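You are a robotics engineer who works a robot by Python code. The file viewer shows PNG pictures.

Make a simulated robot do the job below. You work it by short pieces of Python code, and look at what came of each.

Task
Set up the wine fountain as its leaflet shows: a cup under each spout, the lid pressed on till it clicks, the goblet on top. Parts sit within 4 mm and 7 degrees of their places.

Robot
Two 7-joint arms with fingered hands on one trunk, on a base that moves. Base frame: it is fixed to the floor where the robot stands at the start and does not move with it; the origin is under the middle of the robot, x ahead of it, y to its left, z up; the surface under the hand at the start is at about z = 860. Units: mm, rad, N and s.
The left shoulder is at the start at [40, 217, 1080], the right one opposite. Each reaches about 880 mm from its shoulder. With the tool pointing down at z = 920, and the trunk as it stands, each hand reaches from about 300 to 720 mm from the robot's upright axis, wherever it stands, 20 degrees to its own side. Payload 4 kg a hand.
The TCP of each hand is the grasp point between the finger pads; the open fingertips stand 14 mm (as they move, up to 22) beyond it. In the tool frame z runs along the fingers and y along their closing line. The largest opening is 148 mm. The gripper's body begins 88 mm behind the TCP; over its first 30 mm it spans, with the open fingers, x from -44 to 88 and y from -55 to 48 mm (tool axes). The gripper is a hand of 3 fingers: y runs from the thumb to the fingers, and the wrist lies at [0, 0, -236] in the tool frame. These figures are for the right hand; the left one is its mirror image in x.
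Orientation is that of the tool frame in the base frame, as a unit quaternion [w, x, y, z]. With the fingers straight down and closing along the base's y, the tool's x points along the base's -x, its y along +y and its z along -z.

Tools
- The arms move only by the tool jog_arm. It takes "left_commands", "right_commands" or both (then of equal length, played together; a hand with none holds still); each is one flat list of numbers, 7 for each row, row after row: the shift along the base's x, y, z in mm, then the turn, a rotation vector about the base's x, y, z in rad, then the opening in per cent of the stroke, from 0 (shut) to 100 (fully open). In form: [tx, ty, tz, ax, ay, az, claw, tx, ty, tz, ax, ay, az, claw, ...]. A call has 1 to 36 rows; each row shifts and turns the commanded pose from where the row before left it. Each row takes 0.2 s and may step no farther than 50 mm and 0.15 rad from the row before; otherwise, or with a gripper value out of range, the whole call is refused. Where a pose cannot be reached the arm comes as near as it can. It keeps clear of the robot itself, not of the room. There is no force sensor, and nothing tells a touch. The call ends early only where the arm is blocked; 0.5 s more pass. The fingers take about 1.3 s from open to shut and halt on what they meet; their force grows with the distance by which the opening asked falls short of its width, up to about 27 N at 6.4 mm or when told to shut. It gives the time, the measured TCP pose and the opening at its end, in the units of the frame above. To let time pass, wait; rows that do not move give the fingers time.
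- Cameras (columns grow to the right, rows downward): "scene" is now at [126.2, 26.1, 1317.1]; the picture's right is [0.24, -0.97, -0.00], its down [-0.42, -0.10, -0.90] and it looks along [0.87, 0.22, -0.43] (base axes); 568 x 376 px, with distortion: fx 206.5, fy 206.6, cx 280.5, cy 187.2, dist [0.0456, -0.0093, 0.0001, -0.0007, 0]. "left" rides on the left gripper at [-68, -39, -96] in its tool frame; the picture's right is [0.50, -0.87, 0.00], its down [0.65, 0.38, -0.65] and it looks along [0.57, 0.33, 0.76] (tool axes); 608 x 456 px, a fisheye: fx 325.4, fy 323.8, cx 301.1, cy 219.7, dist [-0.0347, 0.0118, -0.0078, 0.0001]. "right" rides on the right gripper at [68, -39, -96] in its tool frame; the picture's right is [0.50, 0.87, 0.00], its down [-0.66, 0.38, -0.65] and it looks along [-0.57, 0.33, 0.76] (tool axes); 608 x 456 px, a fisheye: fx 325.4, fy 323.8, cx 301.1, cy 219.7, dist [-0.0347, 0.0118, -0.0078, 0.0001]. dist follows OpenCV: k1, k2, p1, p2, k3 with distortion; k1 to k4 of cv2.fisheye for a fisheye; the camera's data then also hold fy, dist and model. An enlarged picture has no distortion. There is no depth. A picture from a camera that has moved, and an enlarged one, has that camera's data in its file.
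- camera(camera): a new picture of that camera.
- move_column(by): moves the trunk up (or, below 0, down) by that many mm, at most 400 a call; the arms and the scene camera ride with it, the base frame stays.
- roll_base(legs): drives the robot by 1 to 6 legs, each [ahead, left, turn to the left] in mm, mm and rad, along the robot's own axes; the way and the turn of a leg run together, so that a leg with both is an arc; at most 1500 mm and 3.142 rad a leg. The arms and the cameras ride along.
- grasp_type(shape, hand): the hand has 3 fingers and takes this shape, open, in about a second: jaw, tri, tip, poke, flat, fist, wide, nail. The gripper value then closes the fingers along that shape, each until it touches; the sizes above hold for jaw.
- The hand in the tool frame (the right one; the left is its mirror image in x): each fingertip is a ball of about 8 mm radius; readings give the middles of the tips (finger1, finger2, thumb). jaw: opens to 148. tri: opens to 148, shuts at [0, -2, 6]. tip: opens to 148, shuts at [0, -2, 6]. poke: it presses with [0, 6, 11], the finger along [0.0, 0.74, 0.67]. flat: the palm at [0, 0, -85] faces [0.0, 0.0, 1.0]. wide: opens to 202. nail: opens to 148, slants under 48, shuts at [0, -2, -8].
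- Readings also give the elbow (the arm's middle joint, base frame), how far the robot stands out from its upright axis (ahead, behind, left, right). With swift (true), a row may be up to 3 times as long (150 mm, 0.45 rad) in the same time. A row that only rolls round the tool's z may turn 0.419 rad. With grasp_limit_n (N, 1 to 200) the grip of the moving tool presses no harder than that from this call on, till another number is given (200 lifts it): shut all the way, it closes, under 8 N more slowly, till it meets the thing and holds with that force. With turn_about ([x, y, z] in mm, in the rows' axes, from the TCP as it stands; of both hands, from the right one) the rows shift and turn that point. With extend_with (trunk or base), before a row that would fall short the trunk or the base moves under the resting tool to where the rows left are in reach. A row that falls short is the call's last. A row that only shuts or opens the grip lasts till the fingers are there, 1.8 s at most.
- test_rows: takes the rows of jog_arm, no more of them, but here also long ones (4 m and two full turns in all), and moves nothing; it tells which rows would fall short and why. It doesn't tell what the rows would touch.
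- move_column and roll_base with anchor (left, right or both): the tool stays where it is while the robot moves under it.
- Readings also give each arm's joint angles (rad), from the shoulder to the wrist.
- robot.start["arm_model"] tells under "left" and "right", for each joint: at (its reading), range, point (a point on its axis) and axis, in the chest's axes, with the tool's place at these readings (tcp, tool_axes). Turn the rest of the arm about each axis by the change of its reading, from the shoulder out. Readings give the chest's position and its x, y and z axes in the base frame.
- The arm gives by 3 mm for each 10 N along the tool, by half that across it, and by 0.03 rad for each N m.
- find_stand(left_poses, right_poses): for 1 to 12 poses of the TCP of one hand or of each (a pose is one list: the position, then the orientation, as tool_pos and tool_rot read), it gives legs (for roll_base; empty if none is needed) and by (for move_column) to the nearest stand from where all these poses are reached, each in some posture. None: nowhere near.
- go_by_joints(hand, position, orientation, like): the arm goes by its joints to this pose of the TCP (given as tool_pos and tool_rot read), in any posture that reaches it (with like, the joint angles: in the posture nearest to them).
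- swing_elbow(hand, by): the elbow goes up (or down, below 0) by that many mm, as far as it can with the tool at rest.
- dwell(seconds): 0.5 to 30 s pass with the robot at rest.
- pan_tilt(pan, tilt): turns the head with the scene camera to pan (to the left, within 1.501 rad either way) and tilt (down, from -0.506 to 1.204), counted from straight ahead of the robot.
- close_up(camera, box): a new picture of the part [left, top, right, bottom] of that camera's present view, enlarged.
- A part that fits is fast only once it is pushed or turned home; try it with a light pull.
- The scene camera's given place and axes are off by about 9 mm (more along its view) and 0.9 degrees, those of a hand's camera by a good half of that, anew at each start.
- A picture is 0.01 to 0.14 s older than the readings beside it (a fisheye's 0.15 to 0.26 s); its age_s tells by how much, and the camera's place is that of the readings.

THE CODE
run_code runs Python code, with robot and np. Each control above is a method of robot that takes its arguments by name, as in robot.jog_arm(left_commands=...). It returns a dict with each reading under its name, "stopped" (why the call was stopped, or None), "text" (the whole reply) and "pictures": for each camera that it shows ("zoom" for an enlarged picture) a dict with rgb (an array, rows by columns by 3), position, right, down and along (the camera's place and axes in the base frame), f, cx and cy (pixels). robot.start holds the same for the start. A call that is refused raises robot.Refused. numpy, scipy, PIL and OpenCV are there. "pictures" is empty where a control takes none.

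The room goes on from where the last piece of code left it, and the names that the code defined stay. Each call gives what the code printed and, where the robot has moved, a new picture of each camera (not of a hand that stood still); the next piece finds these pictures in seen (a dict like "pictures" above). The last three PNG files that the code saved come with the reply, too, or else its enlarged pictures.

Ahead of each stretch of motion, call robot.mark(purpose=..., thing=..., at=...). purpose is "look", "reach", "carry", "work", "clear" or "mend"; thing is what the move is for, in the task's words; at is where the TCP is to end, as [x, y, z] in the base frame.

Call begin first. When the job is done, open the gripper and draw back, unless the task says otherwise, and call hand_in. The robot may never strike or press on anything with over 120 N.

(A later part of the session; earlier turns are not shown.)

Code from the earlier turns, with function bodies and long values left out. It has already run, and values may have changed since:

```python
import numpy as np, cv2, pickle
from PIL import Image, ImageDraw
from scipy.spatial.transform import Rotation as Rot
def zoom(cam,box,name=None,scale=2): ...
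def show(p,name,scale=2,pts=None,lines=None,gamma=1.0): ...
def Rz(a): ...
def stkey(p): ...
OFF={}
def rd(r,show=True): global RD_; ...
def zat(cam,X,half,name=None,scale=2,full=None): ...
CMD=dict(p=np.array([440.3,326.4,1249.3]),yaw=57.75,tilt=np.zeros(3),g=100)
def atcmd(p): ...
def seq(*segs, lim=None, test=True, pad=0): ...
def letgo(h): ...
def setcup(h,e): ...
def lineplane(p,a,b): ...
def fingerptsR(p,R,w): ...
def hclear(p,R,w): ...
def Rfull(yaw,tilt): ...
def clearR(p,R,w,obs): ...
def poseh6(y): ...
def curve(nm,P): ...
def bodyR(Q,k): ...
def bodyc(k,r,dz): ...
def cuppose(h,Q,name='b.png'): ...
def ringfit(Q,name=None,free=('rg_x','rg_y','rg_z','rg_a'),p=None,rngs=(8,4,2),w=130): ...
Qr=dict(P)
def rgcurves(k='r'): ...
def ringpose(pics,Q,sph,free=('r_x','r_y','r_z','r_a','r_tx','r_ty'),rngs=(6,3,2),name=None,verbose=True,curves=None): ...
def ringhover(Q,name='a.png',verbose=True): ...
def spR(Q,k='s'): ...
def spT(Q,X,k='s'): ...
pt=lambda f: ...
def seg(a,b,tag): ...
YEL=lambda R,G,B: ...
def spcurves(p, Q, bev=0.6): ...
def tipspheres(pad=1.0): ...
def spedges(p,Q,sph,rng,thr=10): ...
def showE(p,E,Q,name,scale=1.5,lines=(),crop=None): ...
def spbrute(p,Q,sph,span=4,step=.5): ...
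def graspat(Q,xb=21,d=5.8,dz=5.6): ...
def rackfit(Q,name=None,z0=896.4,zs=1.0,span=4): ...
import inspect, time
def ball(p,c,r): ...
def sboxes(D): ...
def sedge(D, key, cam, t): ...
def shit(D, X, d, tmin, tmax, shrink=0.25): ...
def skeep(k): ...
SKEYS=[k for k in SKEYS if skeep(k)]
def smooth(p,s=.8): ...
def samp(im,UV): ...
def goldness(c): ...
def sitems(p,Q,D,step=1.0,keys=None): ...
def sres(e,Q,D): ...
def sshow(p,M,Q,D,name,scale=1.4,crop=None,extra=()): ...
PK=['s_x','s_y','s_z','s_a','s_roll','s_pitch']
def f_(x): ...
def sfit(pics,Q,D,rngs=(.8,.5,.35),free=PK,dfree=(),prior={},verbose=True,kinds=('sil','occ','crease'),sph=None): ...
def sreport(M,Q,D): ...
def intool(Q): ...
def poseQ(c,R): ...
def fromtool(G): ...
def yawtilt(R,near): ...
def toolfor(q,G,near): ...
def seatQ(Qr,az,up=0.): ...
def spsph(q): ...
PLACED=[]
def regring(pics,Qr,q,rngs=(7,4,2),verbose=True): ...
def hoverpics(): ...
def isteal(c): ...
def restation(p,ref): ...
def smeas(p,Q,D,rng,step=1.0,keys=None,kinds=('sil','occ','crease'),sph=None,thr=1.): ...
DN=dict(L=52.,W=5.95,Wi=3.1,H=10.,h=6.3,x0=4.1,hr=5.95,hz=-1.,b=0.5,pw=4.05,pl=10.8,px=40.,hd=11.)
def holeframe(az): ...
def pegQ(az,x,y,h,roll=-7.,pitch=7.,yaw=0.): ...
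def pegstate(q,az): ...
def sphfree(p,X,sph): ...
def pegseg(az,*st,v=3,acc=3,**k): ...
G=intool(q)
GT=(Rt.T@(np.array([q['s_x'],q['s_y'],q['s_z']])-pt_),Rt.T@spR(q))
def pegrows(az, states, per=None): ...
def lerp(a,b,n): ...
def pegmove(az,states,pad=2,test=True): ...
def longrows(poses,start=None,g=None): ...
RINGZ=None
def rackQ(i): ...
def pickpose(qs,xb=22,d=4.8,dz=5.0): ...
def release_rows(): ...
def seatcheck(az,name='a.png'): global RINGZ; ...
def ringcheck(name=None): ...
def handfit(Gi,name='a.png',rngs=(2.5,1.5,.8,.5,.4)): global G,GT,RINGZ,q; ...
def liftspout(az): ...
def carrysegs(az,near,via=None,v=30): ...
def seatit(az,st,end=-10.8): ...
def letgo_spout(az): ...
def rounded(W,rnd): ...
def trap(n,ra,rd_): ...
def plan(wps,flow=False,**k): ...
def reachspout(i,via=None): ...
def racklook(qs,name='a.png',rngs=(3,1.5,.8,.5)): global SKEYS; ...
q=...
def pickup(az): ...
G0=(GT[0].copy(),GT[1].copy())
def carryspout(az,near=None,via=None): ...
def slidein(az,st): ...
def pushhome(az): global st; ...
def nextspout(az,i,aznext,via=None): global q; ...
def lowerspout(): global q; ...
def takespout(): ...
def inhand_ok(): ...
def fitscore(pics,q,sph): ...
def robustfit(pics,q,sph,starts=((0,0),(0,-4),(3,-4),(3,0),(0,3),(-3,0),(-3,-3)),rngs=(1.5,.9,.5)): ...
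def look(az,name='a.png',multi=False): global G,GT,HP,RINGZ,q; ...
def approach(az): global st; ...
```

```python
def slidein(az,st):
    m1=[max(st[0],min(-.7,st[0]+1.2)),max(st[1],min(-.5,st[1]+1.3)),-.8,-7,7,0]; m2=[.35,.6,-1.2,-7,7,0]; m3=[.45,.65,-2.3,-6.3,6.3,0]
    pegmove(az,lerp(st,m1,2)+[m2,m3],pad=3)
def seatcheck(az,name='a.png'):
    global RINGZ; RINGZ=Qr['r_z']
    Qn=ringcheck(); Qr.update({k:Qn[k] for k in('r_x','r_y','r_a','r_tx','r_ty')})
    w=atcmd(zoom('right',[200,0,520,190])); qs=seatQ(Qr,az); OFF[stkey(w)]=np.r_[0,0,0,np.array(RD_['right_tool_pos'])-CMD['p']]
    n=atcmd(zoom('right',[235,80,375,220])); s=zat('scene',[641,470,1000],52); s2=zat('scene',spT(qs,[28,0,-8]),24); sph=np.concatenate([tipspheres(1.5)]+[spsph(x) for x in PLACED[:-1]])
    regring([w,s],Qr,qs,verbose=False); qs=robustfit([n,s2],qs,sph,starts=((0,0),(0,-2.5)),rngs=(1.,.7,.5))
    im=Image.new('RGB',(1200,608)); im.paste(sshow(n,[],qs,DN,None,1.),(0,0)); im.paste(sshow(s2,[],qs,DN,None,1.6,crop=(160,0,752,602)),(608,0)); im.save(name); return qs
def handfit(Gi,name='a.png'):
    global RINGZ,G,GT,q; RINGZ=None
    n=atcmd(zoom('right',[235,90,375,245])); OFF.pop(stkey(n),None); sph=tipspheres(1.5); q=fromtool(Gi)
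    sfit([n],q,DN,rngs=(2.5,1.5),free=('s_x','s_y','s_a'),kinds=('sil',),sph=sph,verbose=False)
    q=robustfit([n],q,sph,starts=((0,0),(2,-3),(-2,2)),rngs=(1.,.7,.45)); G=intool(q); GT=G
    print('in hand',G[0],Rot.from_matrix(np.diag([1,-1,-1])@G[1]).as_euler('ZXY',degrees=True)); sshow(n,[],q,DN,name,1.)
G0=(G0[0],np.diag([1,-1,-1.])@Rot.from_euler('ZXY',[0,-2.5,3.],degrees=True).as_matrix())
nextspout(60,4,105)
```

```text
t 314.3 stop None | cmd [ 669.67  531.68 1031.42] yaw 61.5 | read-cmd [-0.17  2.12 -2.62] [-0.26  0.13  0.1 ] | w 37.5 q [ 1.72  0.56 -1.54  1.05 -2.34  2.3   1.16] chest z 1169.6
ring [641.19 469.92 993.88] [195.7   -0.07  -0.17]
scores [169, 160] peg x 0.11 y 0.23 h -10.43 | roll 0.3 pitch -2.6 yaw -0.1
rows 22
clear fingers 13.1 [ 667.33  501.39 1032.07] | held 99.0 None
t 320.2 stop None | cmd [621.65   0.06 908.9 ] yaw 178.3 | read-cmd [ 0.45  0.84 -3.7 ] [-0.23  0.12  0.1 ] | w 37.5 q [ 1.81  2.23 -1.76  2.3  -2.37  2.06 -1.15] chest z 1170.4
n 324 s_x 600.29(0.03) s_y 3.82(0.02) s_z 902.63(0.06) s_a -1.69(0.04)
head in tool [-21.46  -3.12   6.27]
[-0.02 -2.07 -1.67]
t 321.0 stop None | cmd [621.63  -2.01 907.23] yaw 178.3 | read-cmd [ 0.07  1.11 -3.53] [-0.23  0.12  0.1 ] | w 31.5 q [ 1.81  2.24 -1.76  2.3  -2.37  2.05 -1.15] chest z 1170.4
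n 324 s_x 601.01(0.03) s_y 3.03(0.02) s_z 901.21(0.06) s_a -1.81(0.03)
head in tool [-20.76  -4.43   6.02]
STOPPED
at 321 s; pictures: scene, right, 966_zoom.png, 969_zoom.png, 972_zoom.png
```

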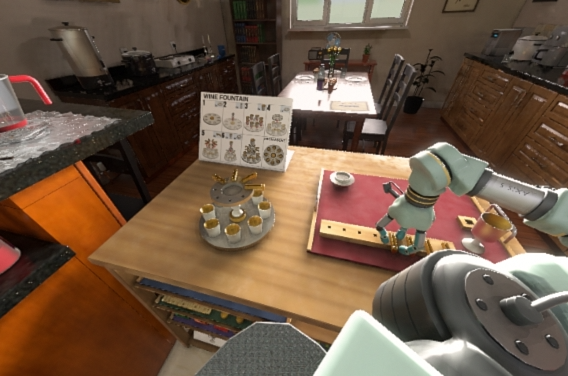

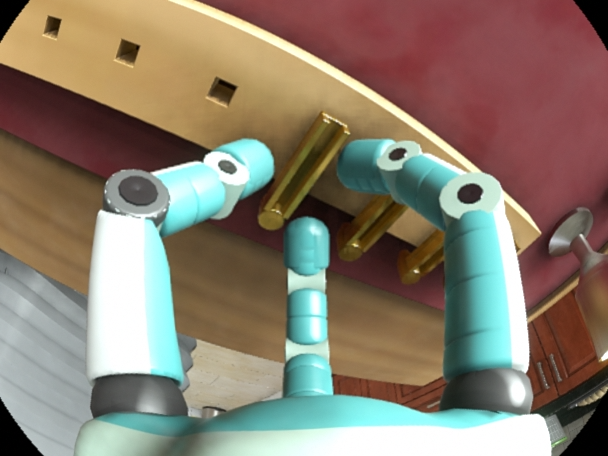

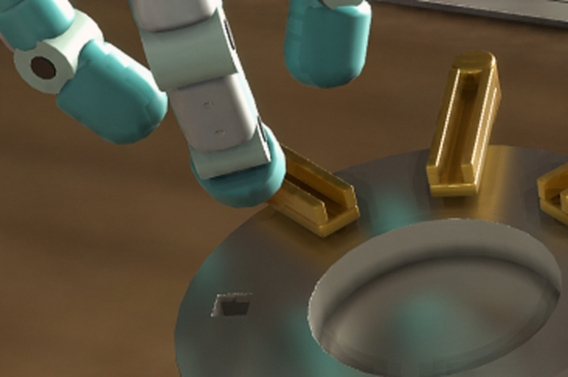

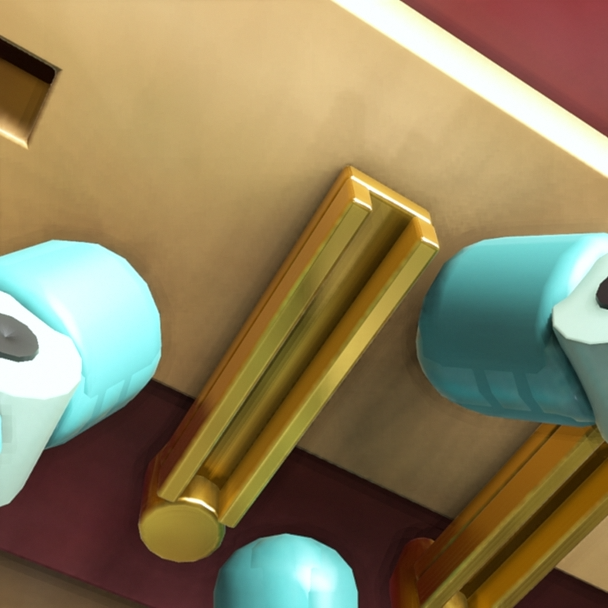

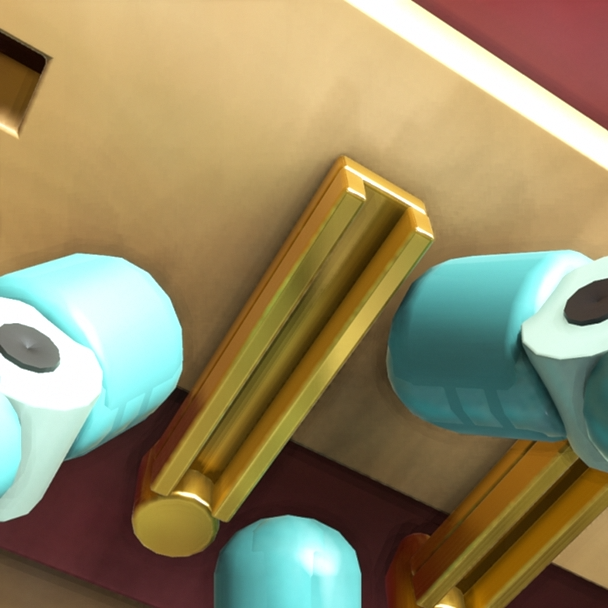

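```python
pickup(105); Image.new('RGB',(4,4)).save('t.png')
```

```text
[ 0.71 -0.83 -1.42]
t 321.7 stop None | cmd [622.34  -2.85 905.81] yaw 178.3 | read-cmd [-0.54  1.05 -1.31] [-0.23  0.12  0.1 ] | w 31.4 q [ 1.81  2.24 -1.76  2.3  -2.37  2.05 -1.15] chest z 1170.4
n 324 s_x 601.51(0.03) s_y 2.92(0.02) s_z 901.08(0.06) s_a -1.78(0.04)
head in tool [-20.99  -5.15   4.73]
t 323.6 stop None | cmd [622.34  -2.85 905.81] yaw 178.3 | read-cmd [-1.44  1.15 -3.01] [-0.11  0.35 -0.02] | w 14.3 q [ 1.81  2.24 -1.77  2.3  -2.37  2.05 -1.15] chest z 1170.8
[[8.2, 7.1, 3.8], [-9.6, 7.0, 5.9], [-0.4, -16.3, 6.2]]
t 325.5 stop None | cmd [622.34  -2.85 933.81] yaw 178.3 | read-cmd [ 0.76 -0.75 -2.11] [-0.11  0.12  0.1 ] | w 0.0 q [ 1.77  2.23 -1.65  2.3  -2.34  2.13 -1.19] chest z 1171.5
[[8.9, 3.9, 7.2], [-6.2, 4.5, 6.2], [-0.1, -7.8, 6.3]]
scores [46, 38, 34] in hand [-22.96  -5.63  12.92] [-3.51 -4.2  14.92]
at 326 s; pictures: scene, right, a.png
```

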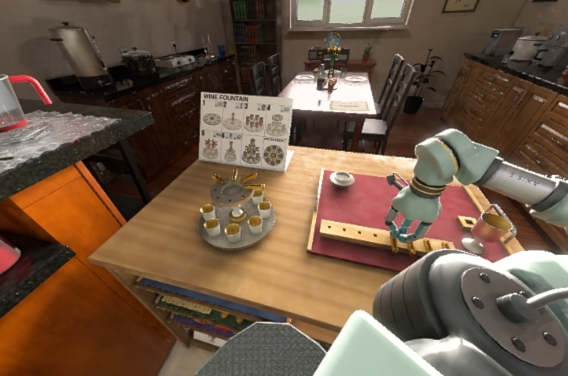

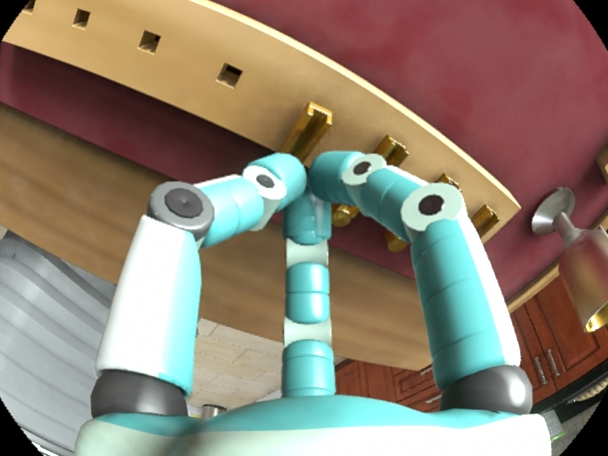

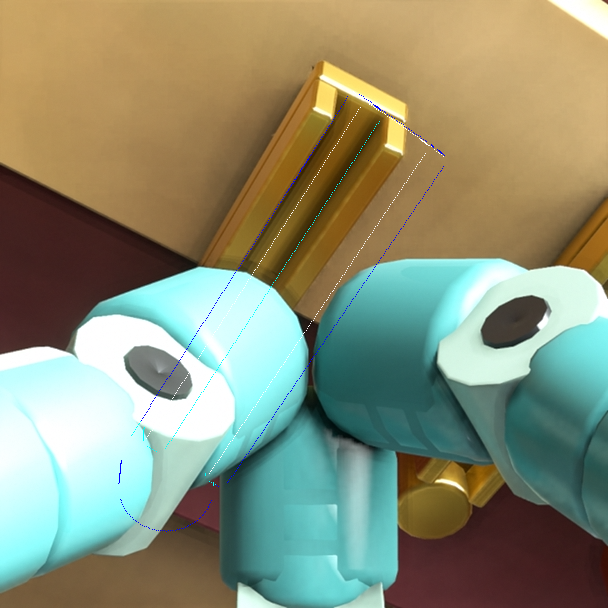

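```python
s=zat('scene',[620,3,897],26,'c.png',1.7); n=atcmd(zoom('right',[235,70,395,230],'a.png',1.3))
```

```text
at 326 s; pictures: c.png, a.png
```

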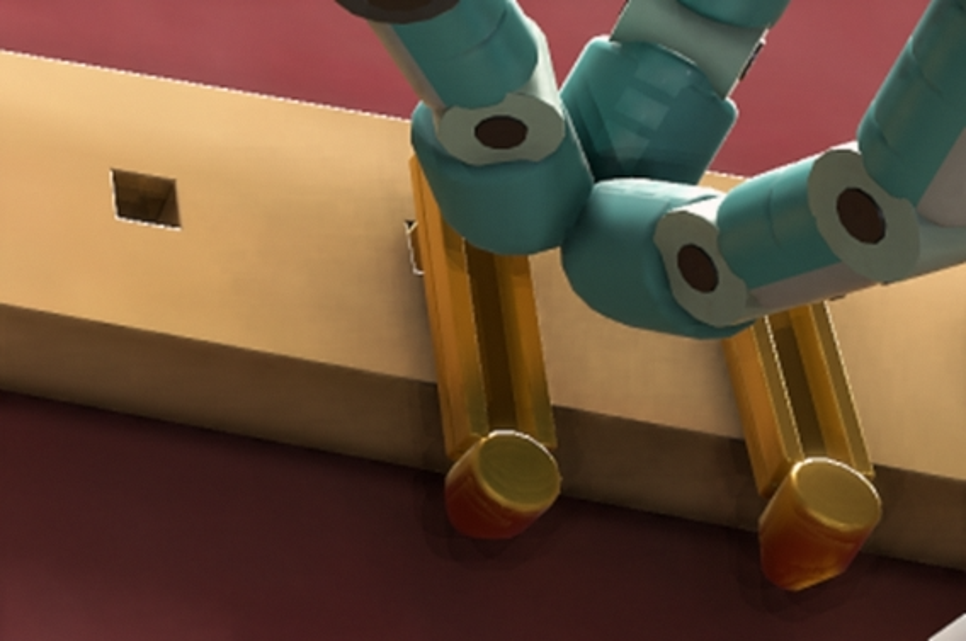

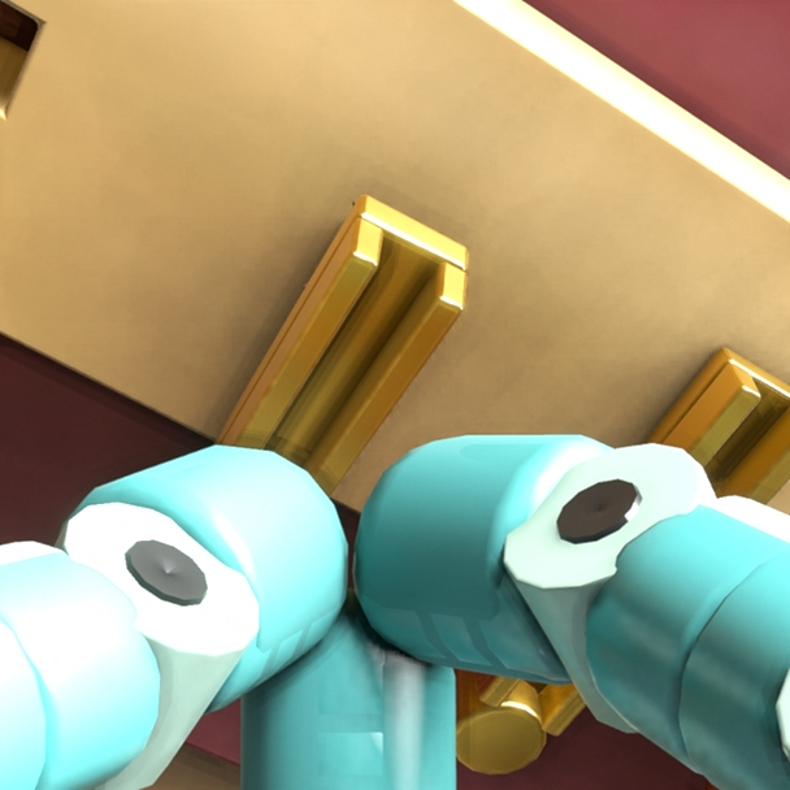

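```python
robot.mark(purpose='mend',thing='spout',at=[624,-2,908])
seq(([CMD['p']+[1,0,-12]],dict(g=26,v=6,acc=4,gwin=(0,.5))),pad=3)
RINGZ=None; n=atcmd(zoom('right',[225,75,395,245])); OFF.pop(stkey(n),None); sph=tipspheres(1.5)
best=[]
for pit in (-10,-14,-18):
    R=Rz(np.radians(-1.7))@Rot.from_euler('Y',pit,degrees=True).as_matrix(); edge=np.array([601.3+15.5,2.5,890.2]); qq=poseQ(edge-R@[15,0,-10],R)
    sfit([n],qq,DN,rngs=(3,2),free=('s_x','s_y','s_a'),kinds=('sil',),sph=sph,verbose=False); sfit([n],qq,DN,rngs=(1.5,1,.6,.45),sph=sph); best.append((fitscore([n],qq,sph),qq))
best.sort(key=lambda r:-r[0]); print([round(b[0]) for b in best]); q=best[0][1]; sshow(n,[],q,DN,'a.png',1.4); print(spT(q,[[15,0,-10],[40,0,-10],[40,0,-21]]))
```

```text
t 327.1 stop None | cmd [623.34  -2.85 921.81] yaw 178.3 | read-cmd [ 0.26  0.15 -2.51] [-0.11  0.12  0.1 ] | w 39.0 q [ 1.78  2.23 -1.7   2.29 -2.35  2.09 -1.17] chest z 1171.5
n 303 s_x 598.22(0.11) s_y 2.20(0.05) s_z 898.65(0.15) s_a 0.34(0.05) s_roll 0.02(0.16) s_pitch -11.18(0.17)
n 335 s_x 596.76(0.08) s_y 1.79(0.04) s_z 897.05(0.12) s_a 1.07(0.04) s_roll -0.09(0.13) s_pitch -13.57(0.12)
n 335 s_x 596.76(0.08) s_y 1.80(0.04) s_z 897.06(0.12) s_a 1.07(0.04) s_roll -0.10(0.13) s_pitch -13.58(0.12)
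[154, 154, 133]
[[613.68   2.1  890.85]
 [637.98   2.56 896.72]
 [640.56   2.6  886.03]]
at 327 s; pictures: scene, right, a.png
```

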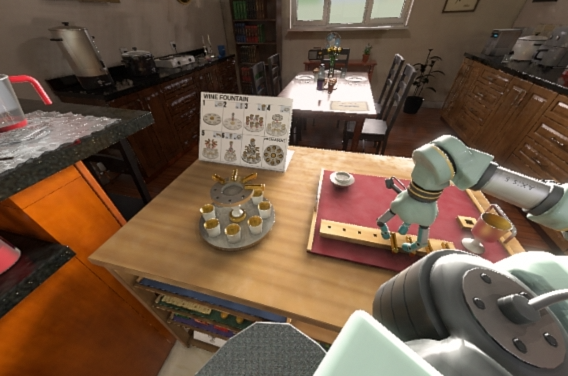

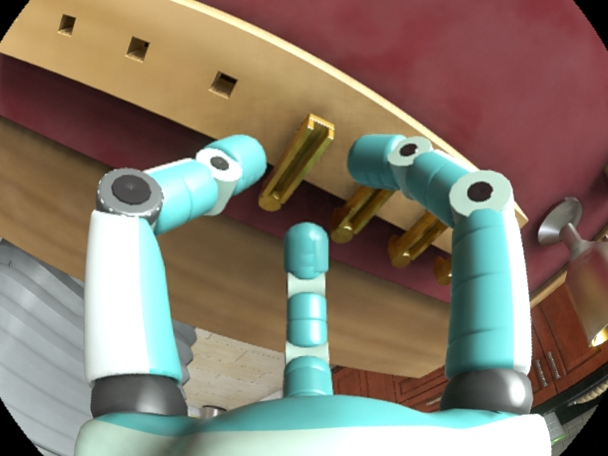

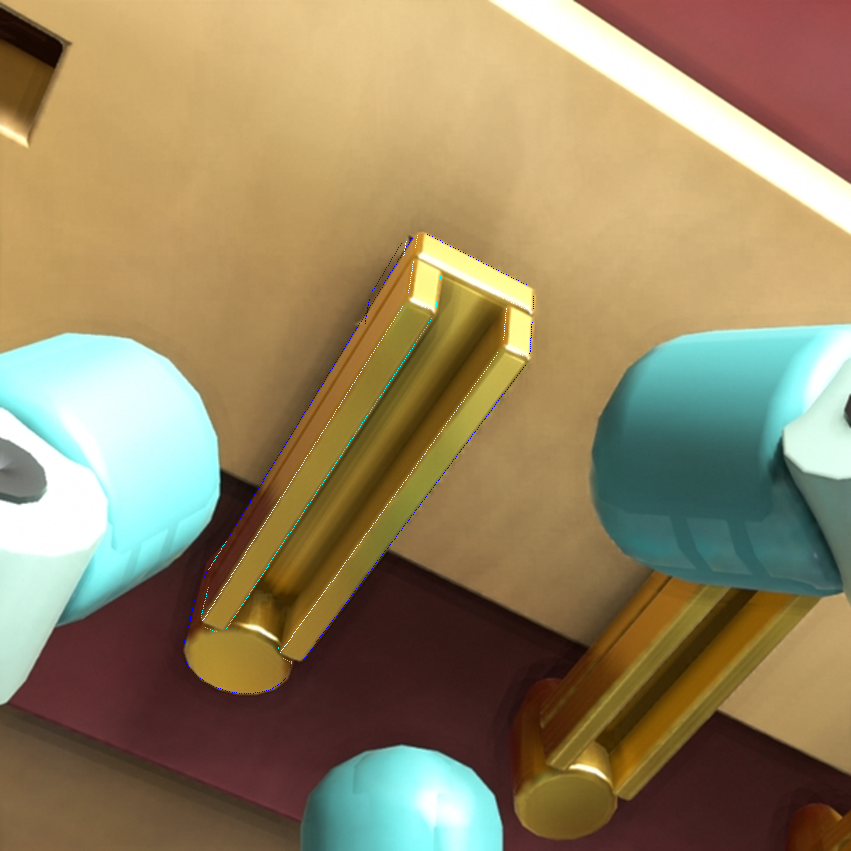

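```python
XB=31.
def tiltpick(q,h=(-XB,-5.2,4.5)): return toolfor(q,(np.array(h,float),np.diag([1,-1,-1.])),178.3)
def zr(X,half): return atcmd(zat('right',X,half))
def tiltlook(name='a.png'):
    global q,RINGZ,SKEYS; RINGZ=None; keep=SKEYS; SKEYS=[k for k in keep if k[0]!='peg']
    try:
        n=zr(spT(q,[27,0,-3]),85); OFF.pop(stkey(n),None); sph=tipspheres(1.5)
        sfit([n],q,DN,rngs=(2.5,1.5),free=('s_x','s_y'),kinds=('sil',),sph=sph,verbose=False); sfit([n],q,DN,rngs=(1.5,1,.6),free=PK[:4],sph=sph,verbose=False)
        sfit([n],q,DN,rngs=(.6,.45),sph=sph,prior={'s_pitch':(q['s_pitch'],.002),'s_roll':(0,.002)}); print('head in tool',intool(q)[0]); sshow(n,[],q,DN,name,1.2)
    finally: SKEYS=keep
p,y,t=tiltpick(q,(-XB,-5.2,7.5)); print(p,y,t)
seq(([p+[-2,0,6],p],dict(yaw=y,tilt=t,g=24,v=5,acc=3,w=.08)),pad=3); tiltlook()
```

```text
[625.22  -2.85 911.63] 181.0845799971612 [  0.17 -13.57   0.  ]
t 329.0 stop None | cmd [625.22  -2.85 911.63] yaw 181.1 | read-cmd [ 0.88  0.35 -2.33] [-0.17 -0.21  0.16] | w 34.1 q [ 1.83  2.34 -1.77  2.48 -2.55  1.96 -1.1 ] chest z 1170.2
n 323 s_x 596.64(0.03) s_y 1.45(0.03) s_z 896.91(0.08) s_a 1.09(0.04) s_roll -0.14(0.09) s_pitch -13.41(0.10)
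head in tool [-31.16  -4.86   7.61]
at 329 s; pictures: scene, right, a.png
```

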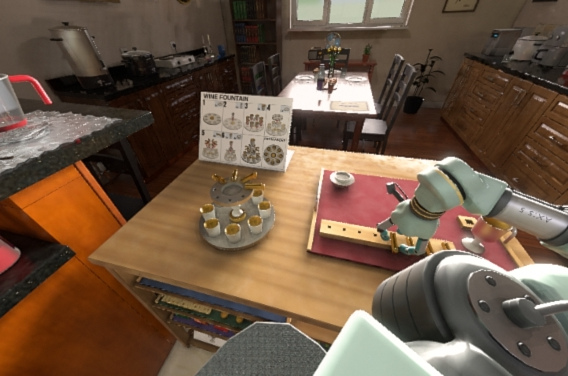

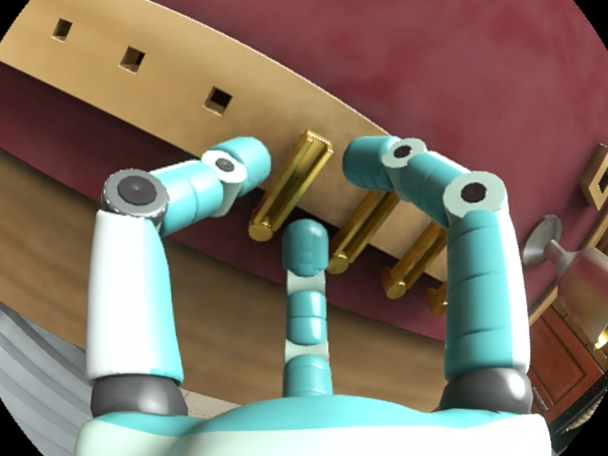

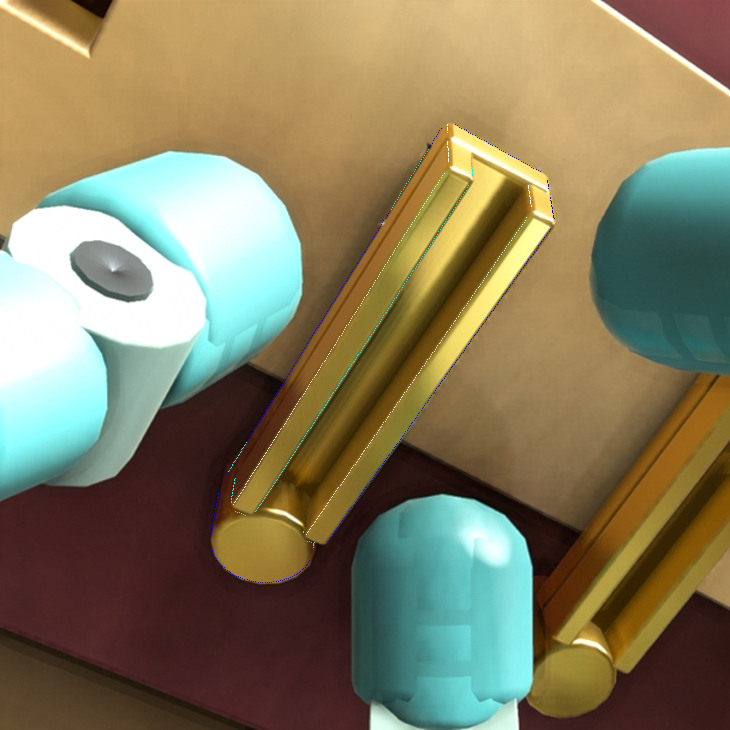

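```python
p,y,t=tiltpick(q,(-XB,-5.2,4.6)); seq(([p],dict(g=22,v=3,acc=3)),pad=2); tiltlook('y.jpg'); h=intool(q)[0]
if 4.2<h[2]<5.4: print(takespout())
n=zr(spT(q,[27,0,-3]),85); show(n,'a.png',1.1)
```

```text
t 330.3 stop None | cmd [625.82  -3.17 908.59] yaw 181.1 | read-cmd [ 0.08  0.97 -1.99] [-0.06 -0.21  0.18] | w 32.3 q [ 1.83  2.34 -1.78  2.48 -2.56  1.95 -1.09] chest z 1170.2
n 323 s_x 597.54(0.03) s_y 1.09(0.03) s_z 896.98(0.07) s_a 1.05(0.04) s_roll -0.11(0.09) s_pitch -13.28(0.09)
head in tool [-30.13  -4.81   4.65]
t 331.7 stop None | cmd [625.82  -3.17 908.59] yaw 181.1 | read-cmd [ 0.38  0.47 -1.59] [-0.17 -0.21  0.16] | w 17.3 q [ 1.83  2.34 -1.78  2.47 -2.56  1.95 -1.09] chest z 1170.3
[[5.8, 7.3, 3.4], [-9.3, 8.4, 2.2], [0.4, -15.0, 6.1]]
True
at 332 s; pictures: scene, right, a.png
```

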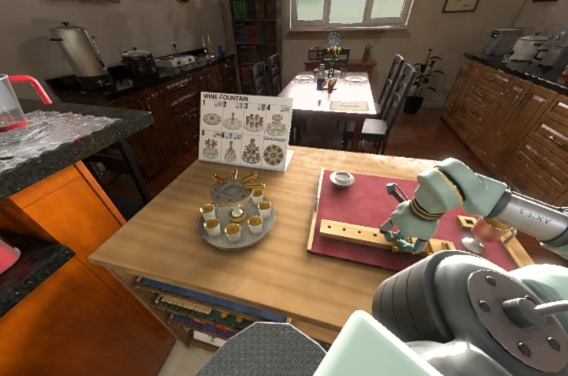

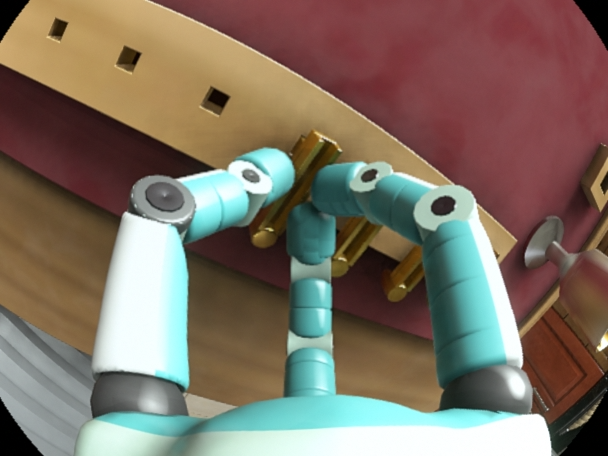

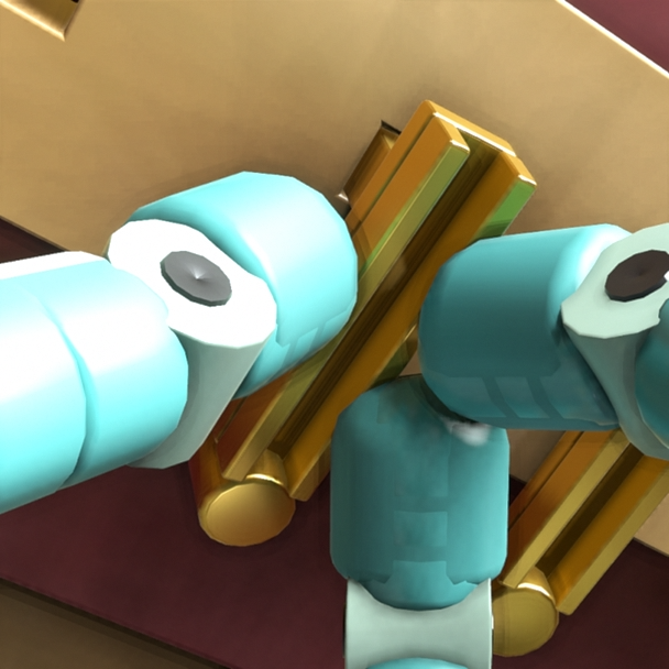

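```python
qt=dict(q); sph=tipspheres(1.5); best=[]
for ro in (10,17,24):
    R=spR(qt)@Rot.from_euler('X',ro,degrees=True).as_matrix(); qq=poseQ(spT(qt,[25,0,-10])-R@[25,0,-10],R)
    sfit([n],qq,DN,rngs=(3,2),free=('s_x','s_y','s_a'),kinds=('sil',),sph=sph,verbose=False); sfit([n],qq,DN,rngs=(1.5,1,.6,.45),sph=sph); best.append((fitscore([n],qq,sph),qq))
best.sort(key=lambda r:-r[0]); print([round(b[0]) for b in best]); qq=best[0][1]; sshow(n,[],qq,DN,'a.png',1.3); print(intool(qq)[0],Rot.from_matrix(np.diag([1,-1,-1])@intool(qq)[1]).as_euler('ZXY',degrees=True))
T=[CMD['p']+CMD['R']@np.array(t) for t in RD_['right_fingertips']]; print([spR(qq).T@(t-[qq['s_x'],qq['s_y'],qq['s_z']]) for t in T])
s=zat('scene',[620,0,899],24,'c.png',1.5)
```

```text
n 206 s_x 598.28(0.03) s_y -0.30(0.04) s_z 899.88(0.10) s_a -0.28(0.11) s_roll 9.91(0.13) s_pitch -7.01(0.24)
n 157 s_x 597.77(0.04) s_y -0.43(0.05) s_z 896.66(0.16) s_a -0.44(0.15) s_roll 15.79(0.20) s_pitch -11.73(0.27)
n 216 s_x 598.35(0.02) s_y -0.39(0.03) s_z 900.00(0.08) s_a 0.28(0.09) s_roll 11.35(0.12) s_pitch -7.24(0.19)
[86, 82, 45]
[-28.66  -3.31   1.91] [-3.49 10.93  6.59]
[array([34.8 , -8.62,  4.17]), array([ 19.71, -10.37,   3.99]), array([28.87, 12.4 , -3.37])]
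at 332 s; pictures: a.png, c.png
```

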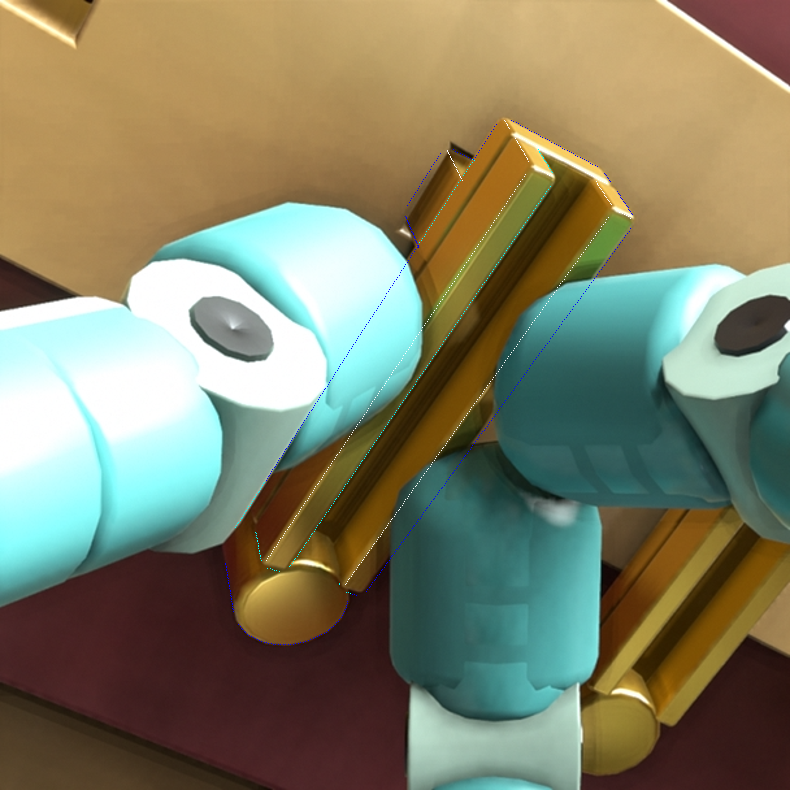

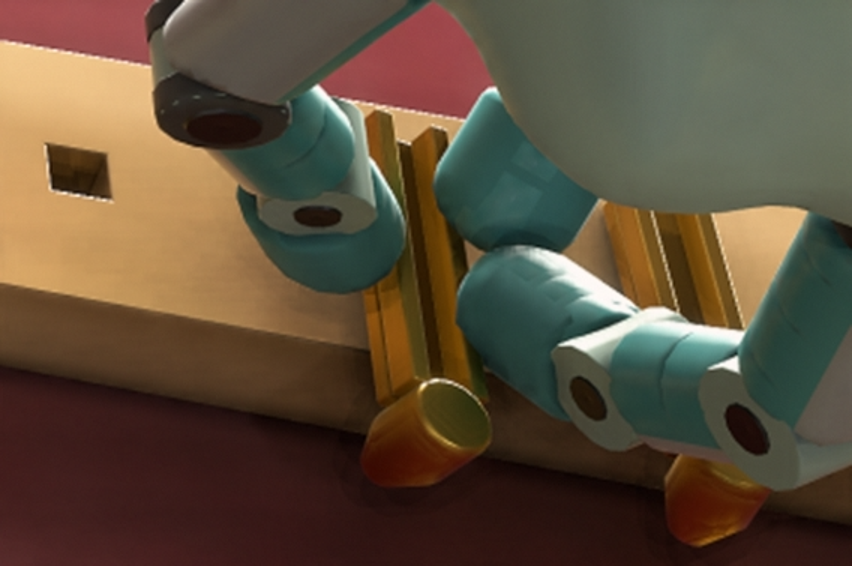

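```python
seq(('g',23),('wait',3))
q=dict(qt); RINGZ=None; n=zr(spT(q,[27,0,-3]),85); OFF.pop(stkey(n),None); sph=tipspheres(1.5); best=[]; keep=SKEYS; SKEYS=[k for k in keep if k[0]!='peg']
for ro,dp in ((0,0),(0,6),(0,13),(8,0),(8,6)):
    R=spR(qt)@Rot.from_euler('XY',[ro,dp],degrees=True).as_matrix(); qq=poseQ(spT(qt,[16,0,-10])-R@[16,0,-10],R)
    try: sfit([n],qq,DN,rngs=(3,2),free=('s_x','s_y','s_a'),kinds=('sil',),sph=sph,verbose=False); sfit([n],qq,DN,rngs=(1.5,1,.6,.45),sph=sph); best.append((fitscore([n],qq,sph),qq))
    except Exception as e: print(e)
SKEYS=keep; best.sort(key=lambda r:-r[0]); print([round(b[0]) for b in best]); q=best[0][1]; sshow(n,[],q,DN,'a.png',1.2); print(intool(q)[0]); s=zat('scene',[620,0,899],24,'c.png',1.3)
```

```text
t 333.3 stop None | cmd [625.82  -3.17 908.59] yaw 181.1 | read-cmd [ 0.08  0.67 -1.99] [-0.18 -0.21  0.28] | w 33.8 q [ 1.83  2.34 -1.78  2.48 -2.56  1.95 -1.09] chest z 1170.2
n 323 s_x 600.68(0.03) s_y 2.51(0.03) s_z 901.40(0.06) s_a -1.14(0.07) s_roll 0.10(0.14) s_pitch 2.23(0.21)
n 323 s_x 601.08(0.03) s_y 2.62(0.02) s_z 901.89(0.07) s_a -1.86(0.07) s_roll 0.48(0.13) s_pitch 4.47(0.20)
n 321 s_x 601.09(0.03) s_y 2.62(0.02) s_z 901.89(0.06) s_a -1.87(0.07) s_roll 0.49(0.13) s_pitch 4.50(0.20)
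n 247 s_x 595.66(0.15) s_y -1.47(0.08) s_z 892.47(0.24) s_a -3.31(0.24) s_roll 16.81(0.25) s_pitch 4.97(0.42)
n 323 s_x 600.74(0.04) s_y 2.52(0.03) s_z 901.48(0.07) s_a -1.24(0.08) s_roll 0.19(0.14) s_pitch 2.56(0.25)
[165, 164, 154, 154, 109]
[-25.5   -6.27   0.73]
at 333 s; pictures: scene, right, a.png, c.png
```

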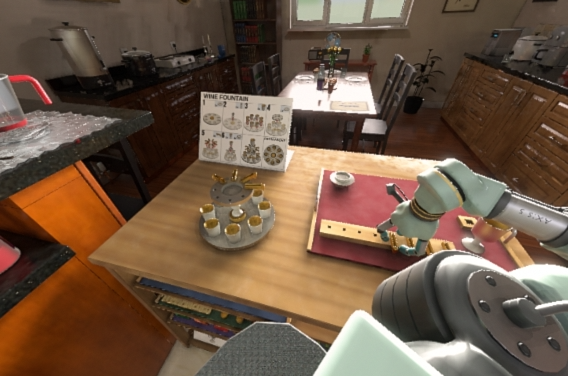

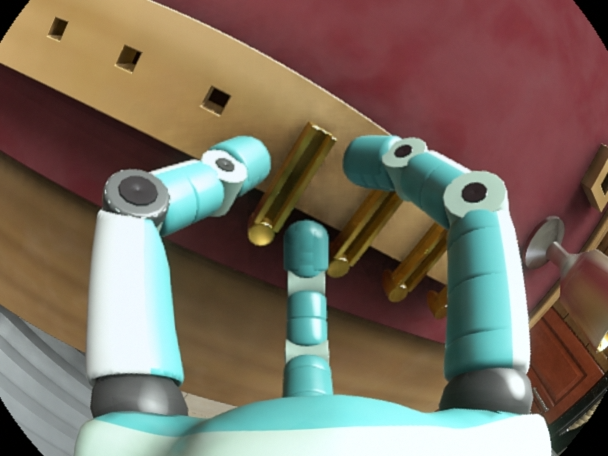

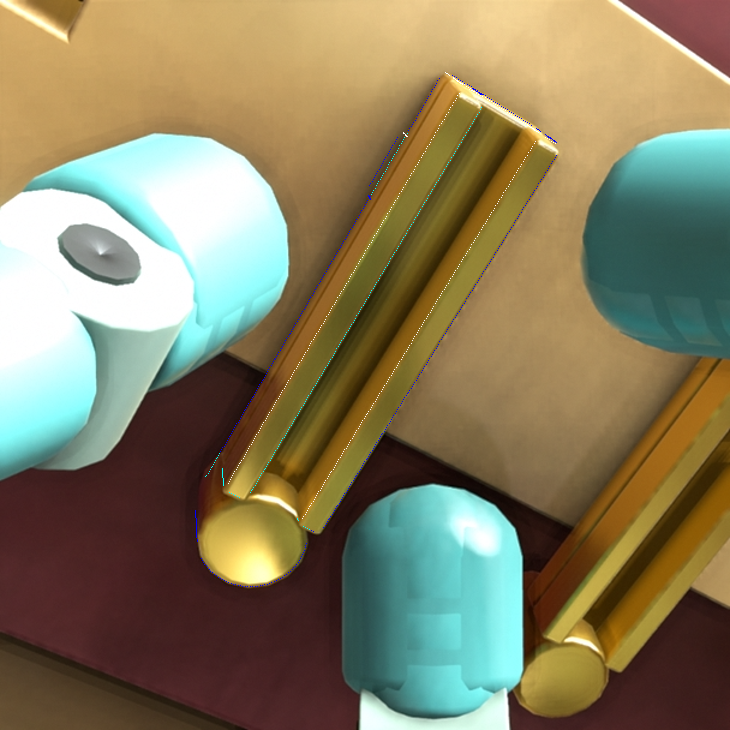

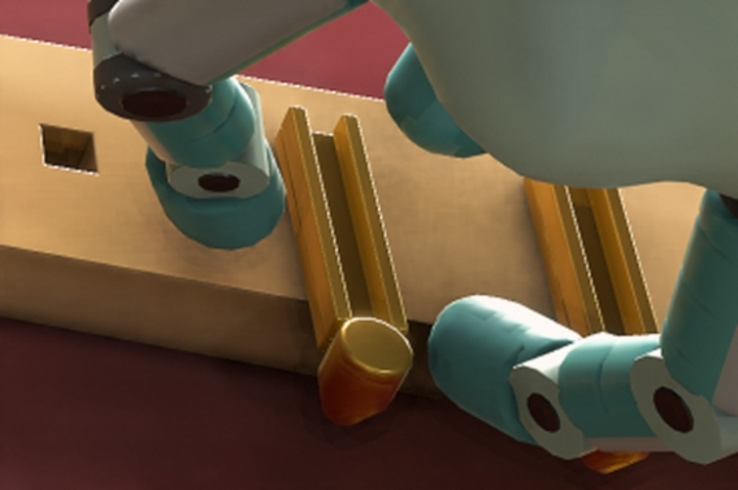

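```python
DD_=4.0
def racklook(qs,name='a.png',rngs=(3,1.5,.8,.5)):
    global RINGZ,SKEYS; RINGZ=None; keep=SKEYS; SKEYS=[k for k in keep if k[0]!='peg']
    try:
        n=zr(spT(qs,[27,0,-3]),85); OFF.pop(stkey(n),None); sph=tipspheres(1.5); qs=dict(qs)
        sfit([n],qs,DN,rngs=rngs[:2],free=('s_x','s_y'),kinds=('sil',),sph=sph,verbose=False)
        M=sfit([n],qs,DN,rngs=rngs[1:],free=PK[:4],sph=sph); print('head in tool',intool(qs)[0]); sshow(n,M,qs,DN,name,1.1); return qs
    finally: SKEYS=keep
q=dict(s_x=601.2,s_y=2.7,s_z=901.1,s_a=np.radians(-1.7),s_roll=0.,s_pitch=0.)
p=pickpose(q,xb=XB,d=DD_,dz=7.5); print(p-CMD['p'])
seq(([p+[-2,0,1.5],p],dict(yaw=178.3,tilt=np.zeros(3),v=4,acc=3,w=.07)),pad=3); q=racklook(q)
```

```text
[6.25 0.95 0.01]
t 335.2 stop None | cmd [632.07  -2.22 908.6 ] yaw 178.3 | read-cmd [ 0.73  0.52 -2.7 ] [0.   0.11 0.1 ] | w 33.8 q [ 1.79  2.22 -1.75  2.26 -2.35  2.03 -1.17] chest z 1170.2
n 323 s_x 599.78(0.04) s_y 2.43(0.03) s_z 901.51(0.08) s_a -0.77(0.03)
head in tool [-32.41  -3.68   7.09]
at 335 s; pictures: scene, right, a.png
```

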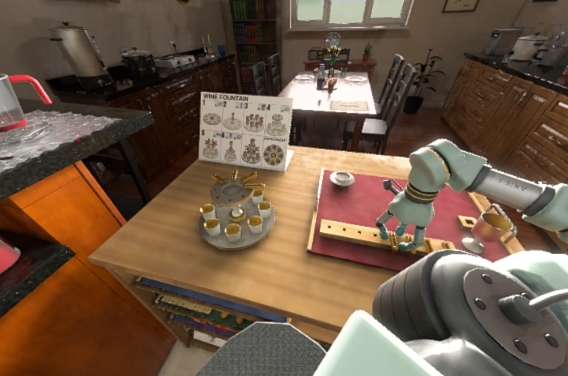

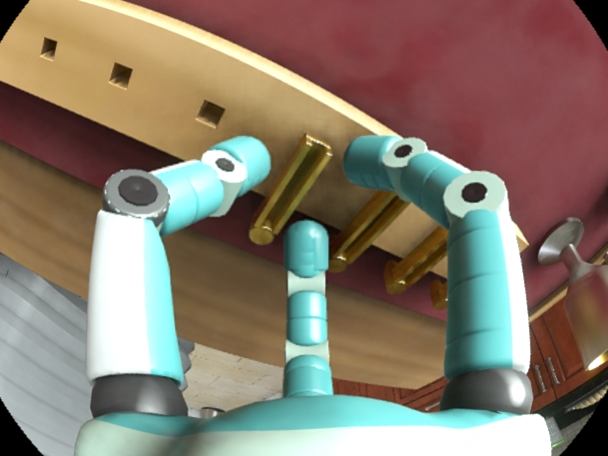

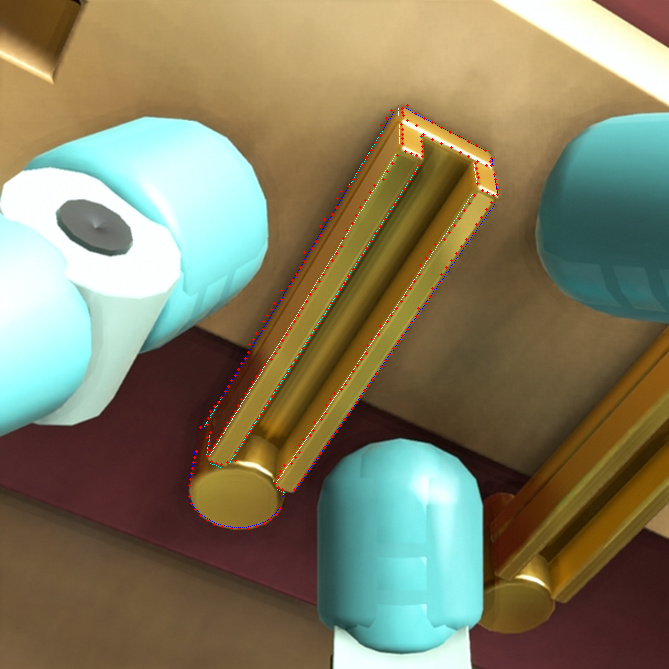

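```python
def lowerspout():
    global q
    for k in range(2):
        tgt=pickpose(q,xb=XB,d=DD_,dz=4.55); print(tgt-CMD['p']); seq(([tgt],dict(v=3,acc=3,g=22)),pad=2)
        q=racklook(q,'y.jpg',rngs=(2,1.2,.8,.5)); h=intool(q); yb=(h[0]+h[1]@[XB,0,0])[1]
        if 4.25<h[0][2]<5.3 and abs(yb+DD_)<1.1: return True
    return False
def liftspout(az):
    robot.mark(purpose='carry',thing='spout',at=toolfor(seatQ(Qr,az),(np.array([-XB,-4,4.]),G0[1]),az)[0].tolist())
    rows=[x for dz in (2,3,4,5,7,7) for x in (0,0,dz,0,0,0,0.)]+[0,0,0,0,0,0,0.]*2
    r=robot.jog_arm(right_commands=[float(x) for x in rows]); CMD['p']=CMD['p']+[0,0,28]; rd(r); print(RD_['right_fingertips']); return RD_['right_gripper_width']>9
def handfit(Gi,name='a.png'):
    global RINGZ,G,GT,q; RINGZ=None; q=fromtool(Gi)
    n=zr(spT(q,[27,0,-3]),78); OFF.pop(stkey(n),None); sph=tipspheres(1.5)
    sfit([n],q,DN,rngs=(2.5,1.5),free=('s_x','s_y','s_a'),kinds=('sil',),sph=sph,verbose=False)
    q=robustfit([n],q,sph,starts=((0,0),(2,-3),(-3,2),(4,1)),rngs=(1.,.7,.45)); G=intool(q); GT=G
    print('in hand',G[0],Rot.from_matrix(np.diag([1,-1,-1])@G[1]).as_euler('ZXY',degrees=True)); sshow(n,[],q,DN,name,1.2)
def pickup(az):
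    if lowerspout() and takespout():
        Gi=(intool(q)[0]+[0,0,-.5],G0[1])
        if liftspout(az): handfit(Gi); return True
    print('STOPPED'); Image.open('y.jpg').save('a.png')
G0=(G0[0],np.diag([1,-1,-1.])@Rot.from_euler('ZXY',[0,-2.5,1.],degrees=True).as_matrix())
pickup(105)
```

```text
[-1.35  0.23 -2.54]
t 336.2 stop None | cmd [630.72  -1.99 906.06] yaw 178.3 | read-cmd [ 0.28 -0.01 -2.86] [0.   0.11 0.1 ] | w 31.8 q [ 1.81  2.23 -1.76  2.27 -2.37  2.05 -1.17] chest z 1170.5
n 324 s_x 600.46(0.04) s_y 2.87(0.02) s_z 901.24(0.08) s_a -0.77(0.03)
head in tool [-30.4   -3.96   4.82]
t 337.7 stop None | cmd [630.72  -1.99 906.06] yaw 178.3 | read-cmd [-0.32  0.89 -1.96] [0.   0.11 0.1 ] | w 13.6 q [ 1.81  2.23 -1.76  2.27 -2.37  2.05 -1.17] chest z 1170.4
[[6.1, 6.8, 3.0], [-8.5, 6.7, 4.1], [-0.1, -16.0, 4.9]]
t 339.5 stop None | cmd [630.72  -1.99 934.06] yaw 178.3 | read-cmd [-0.82  1.09 -2.66] [0.  0.  0.1] | w 13.2 q [ 1.76  2.21 -1.64  2.27 -2.33  2.11 -1.19] chest z 1170.4
[[6.1, 6.8, 3.0], [-6.9, 6.3, 3.8], [-0.1, -16.0, 4.9]]
scores [79, 79, 79, 78] in hand [-29.76  -4.46   1.92] [-0.65 -2.5   4.7 ]
at 340 s; pictures: scene, right, a.png
```

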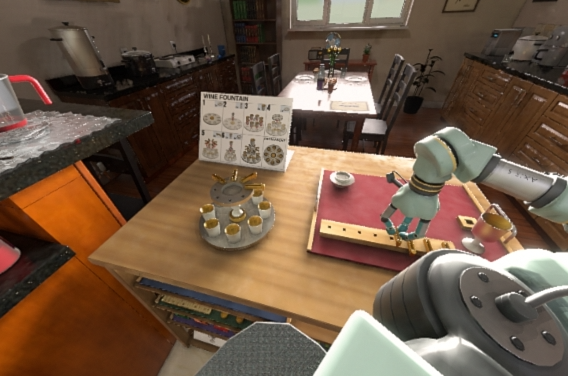

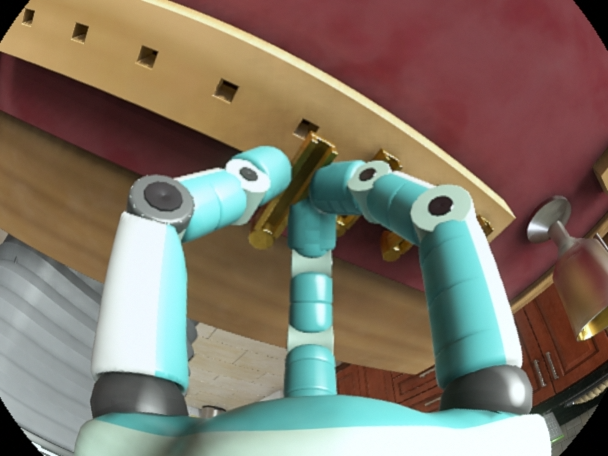

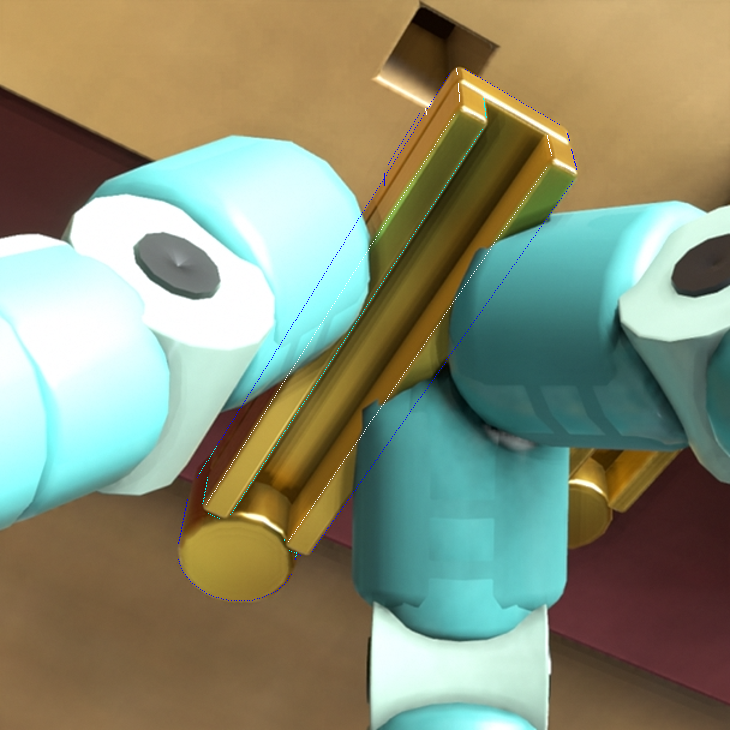

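```python
src=inspect.getsource(look)
src=src.replace("n1=atcmd(zoom('right',[280,85,370,175])); n2=atcmd(zoom('right',[240,165,320,245])); n=atcmd(zoom('right',[235,90,375,245]))","q=fromtool(G); n1=zr(spT(q,[41,0,-4]),44); n2=zr(spT(q,[10,0,-3]),42); n=zr(spT(q,[27,0,-3]),78)").replace("robustfit([n1,n2,s2],q,sph)","robustfit([n1,n2,s2],q,sph,starts=((0,0),(0,-4),(3,-3),(-3,-2),(-3,2)))")
exec(src)
if carryspout(105): st=look(105,multi=True)
```

```text
rows 23
clear fingers 21.4 [ 617.54  530.28 1030.88] | held 6.6 [ 617.54  530.28 1030.88]
t 345.4 stop None | cmd [ 617.54  530.28 1030.88] yaw 106.2 | read-cmd [-1.14  1.22 -3.88] [-0.2  -0.01  0.3 ] | w 13.2 q [ 1.68  0.65 -1.45  1.33 -2.21  2.17  0.67] chest z 1169.9
ring [641.04 469.88 993.97] [195.67  -0.04  -0.19]
true-cmd [-0.68  2.04 -3.51] [-0.12 -0.02  0.43]
if unslipped: peg x -9.13 y -5.28 h 6.50 | roll -7.0 pitch 6.9 yaw 0.4
scores [102, 101, 99, 94, 94] n [37, 29, 33] score 102 peg x -9.26 y -5.33 h 6.48 | roll -7.6 pitch 7.3 yaw 0.3
at 345 s; pictures: scene, right, a.png
```

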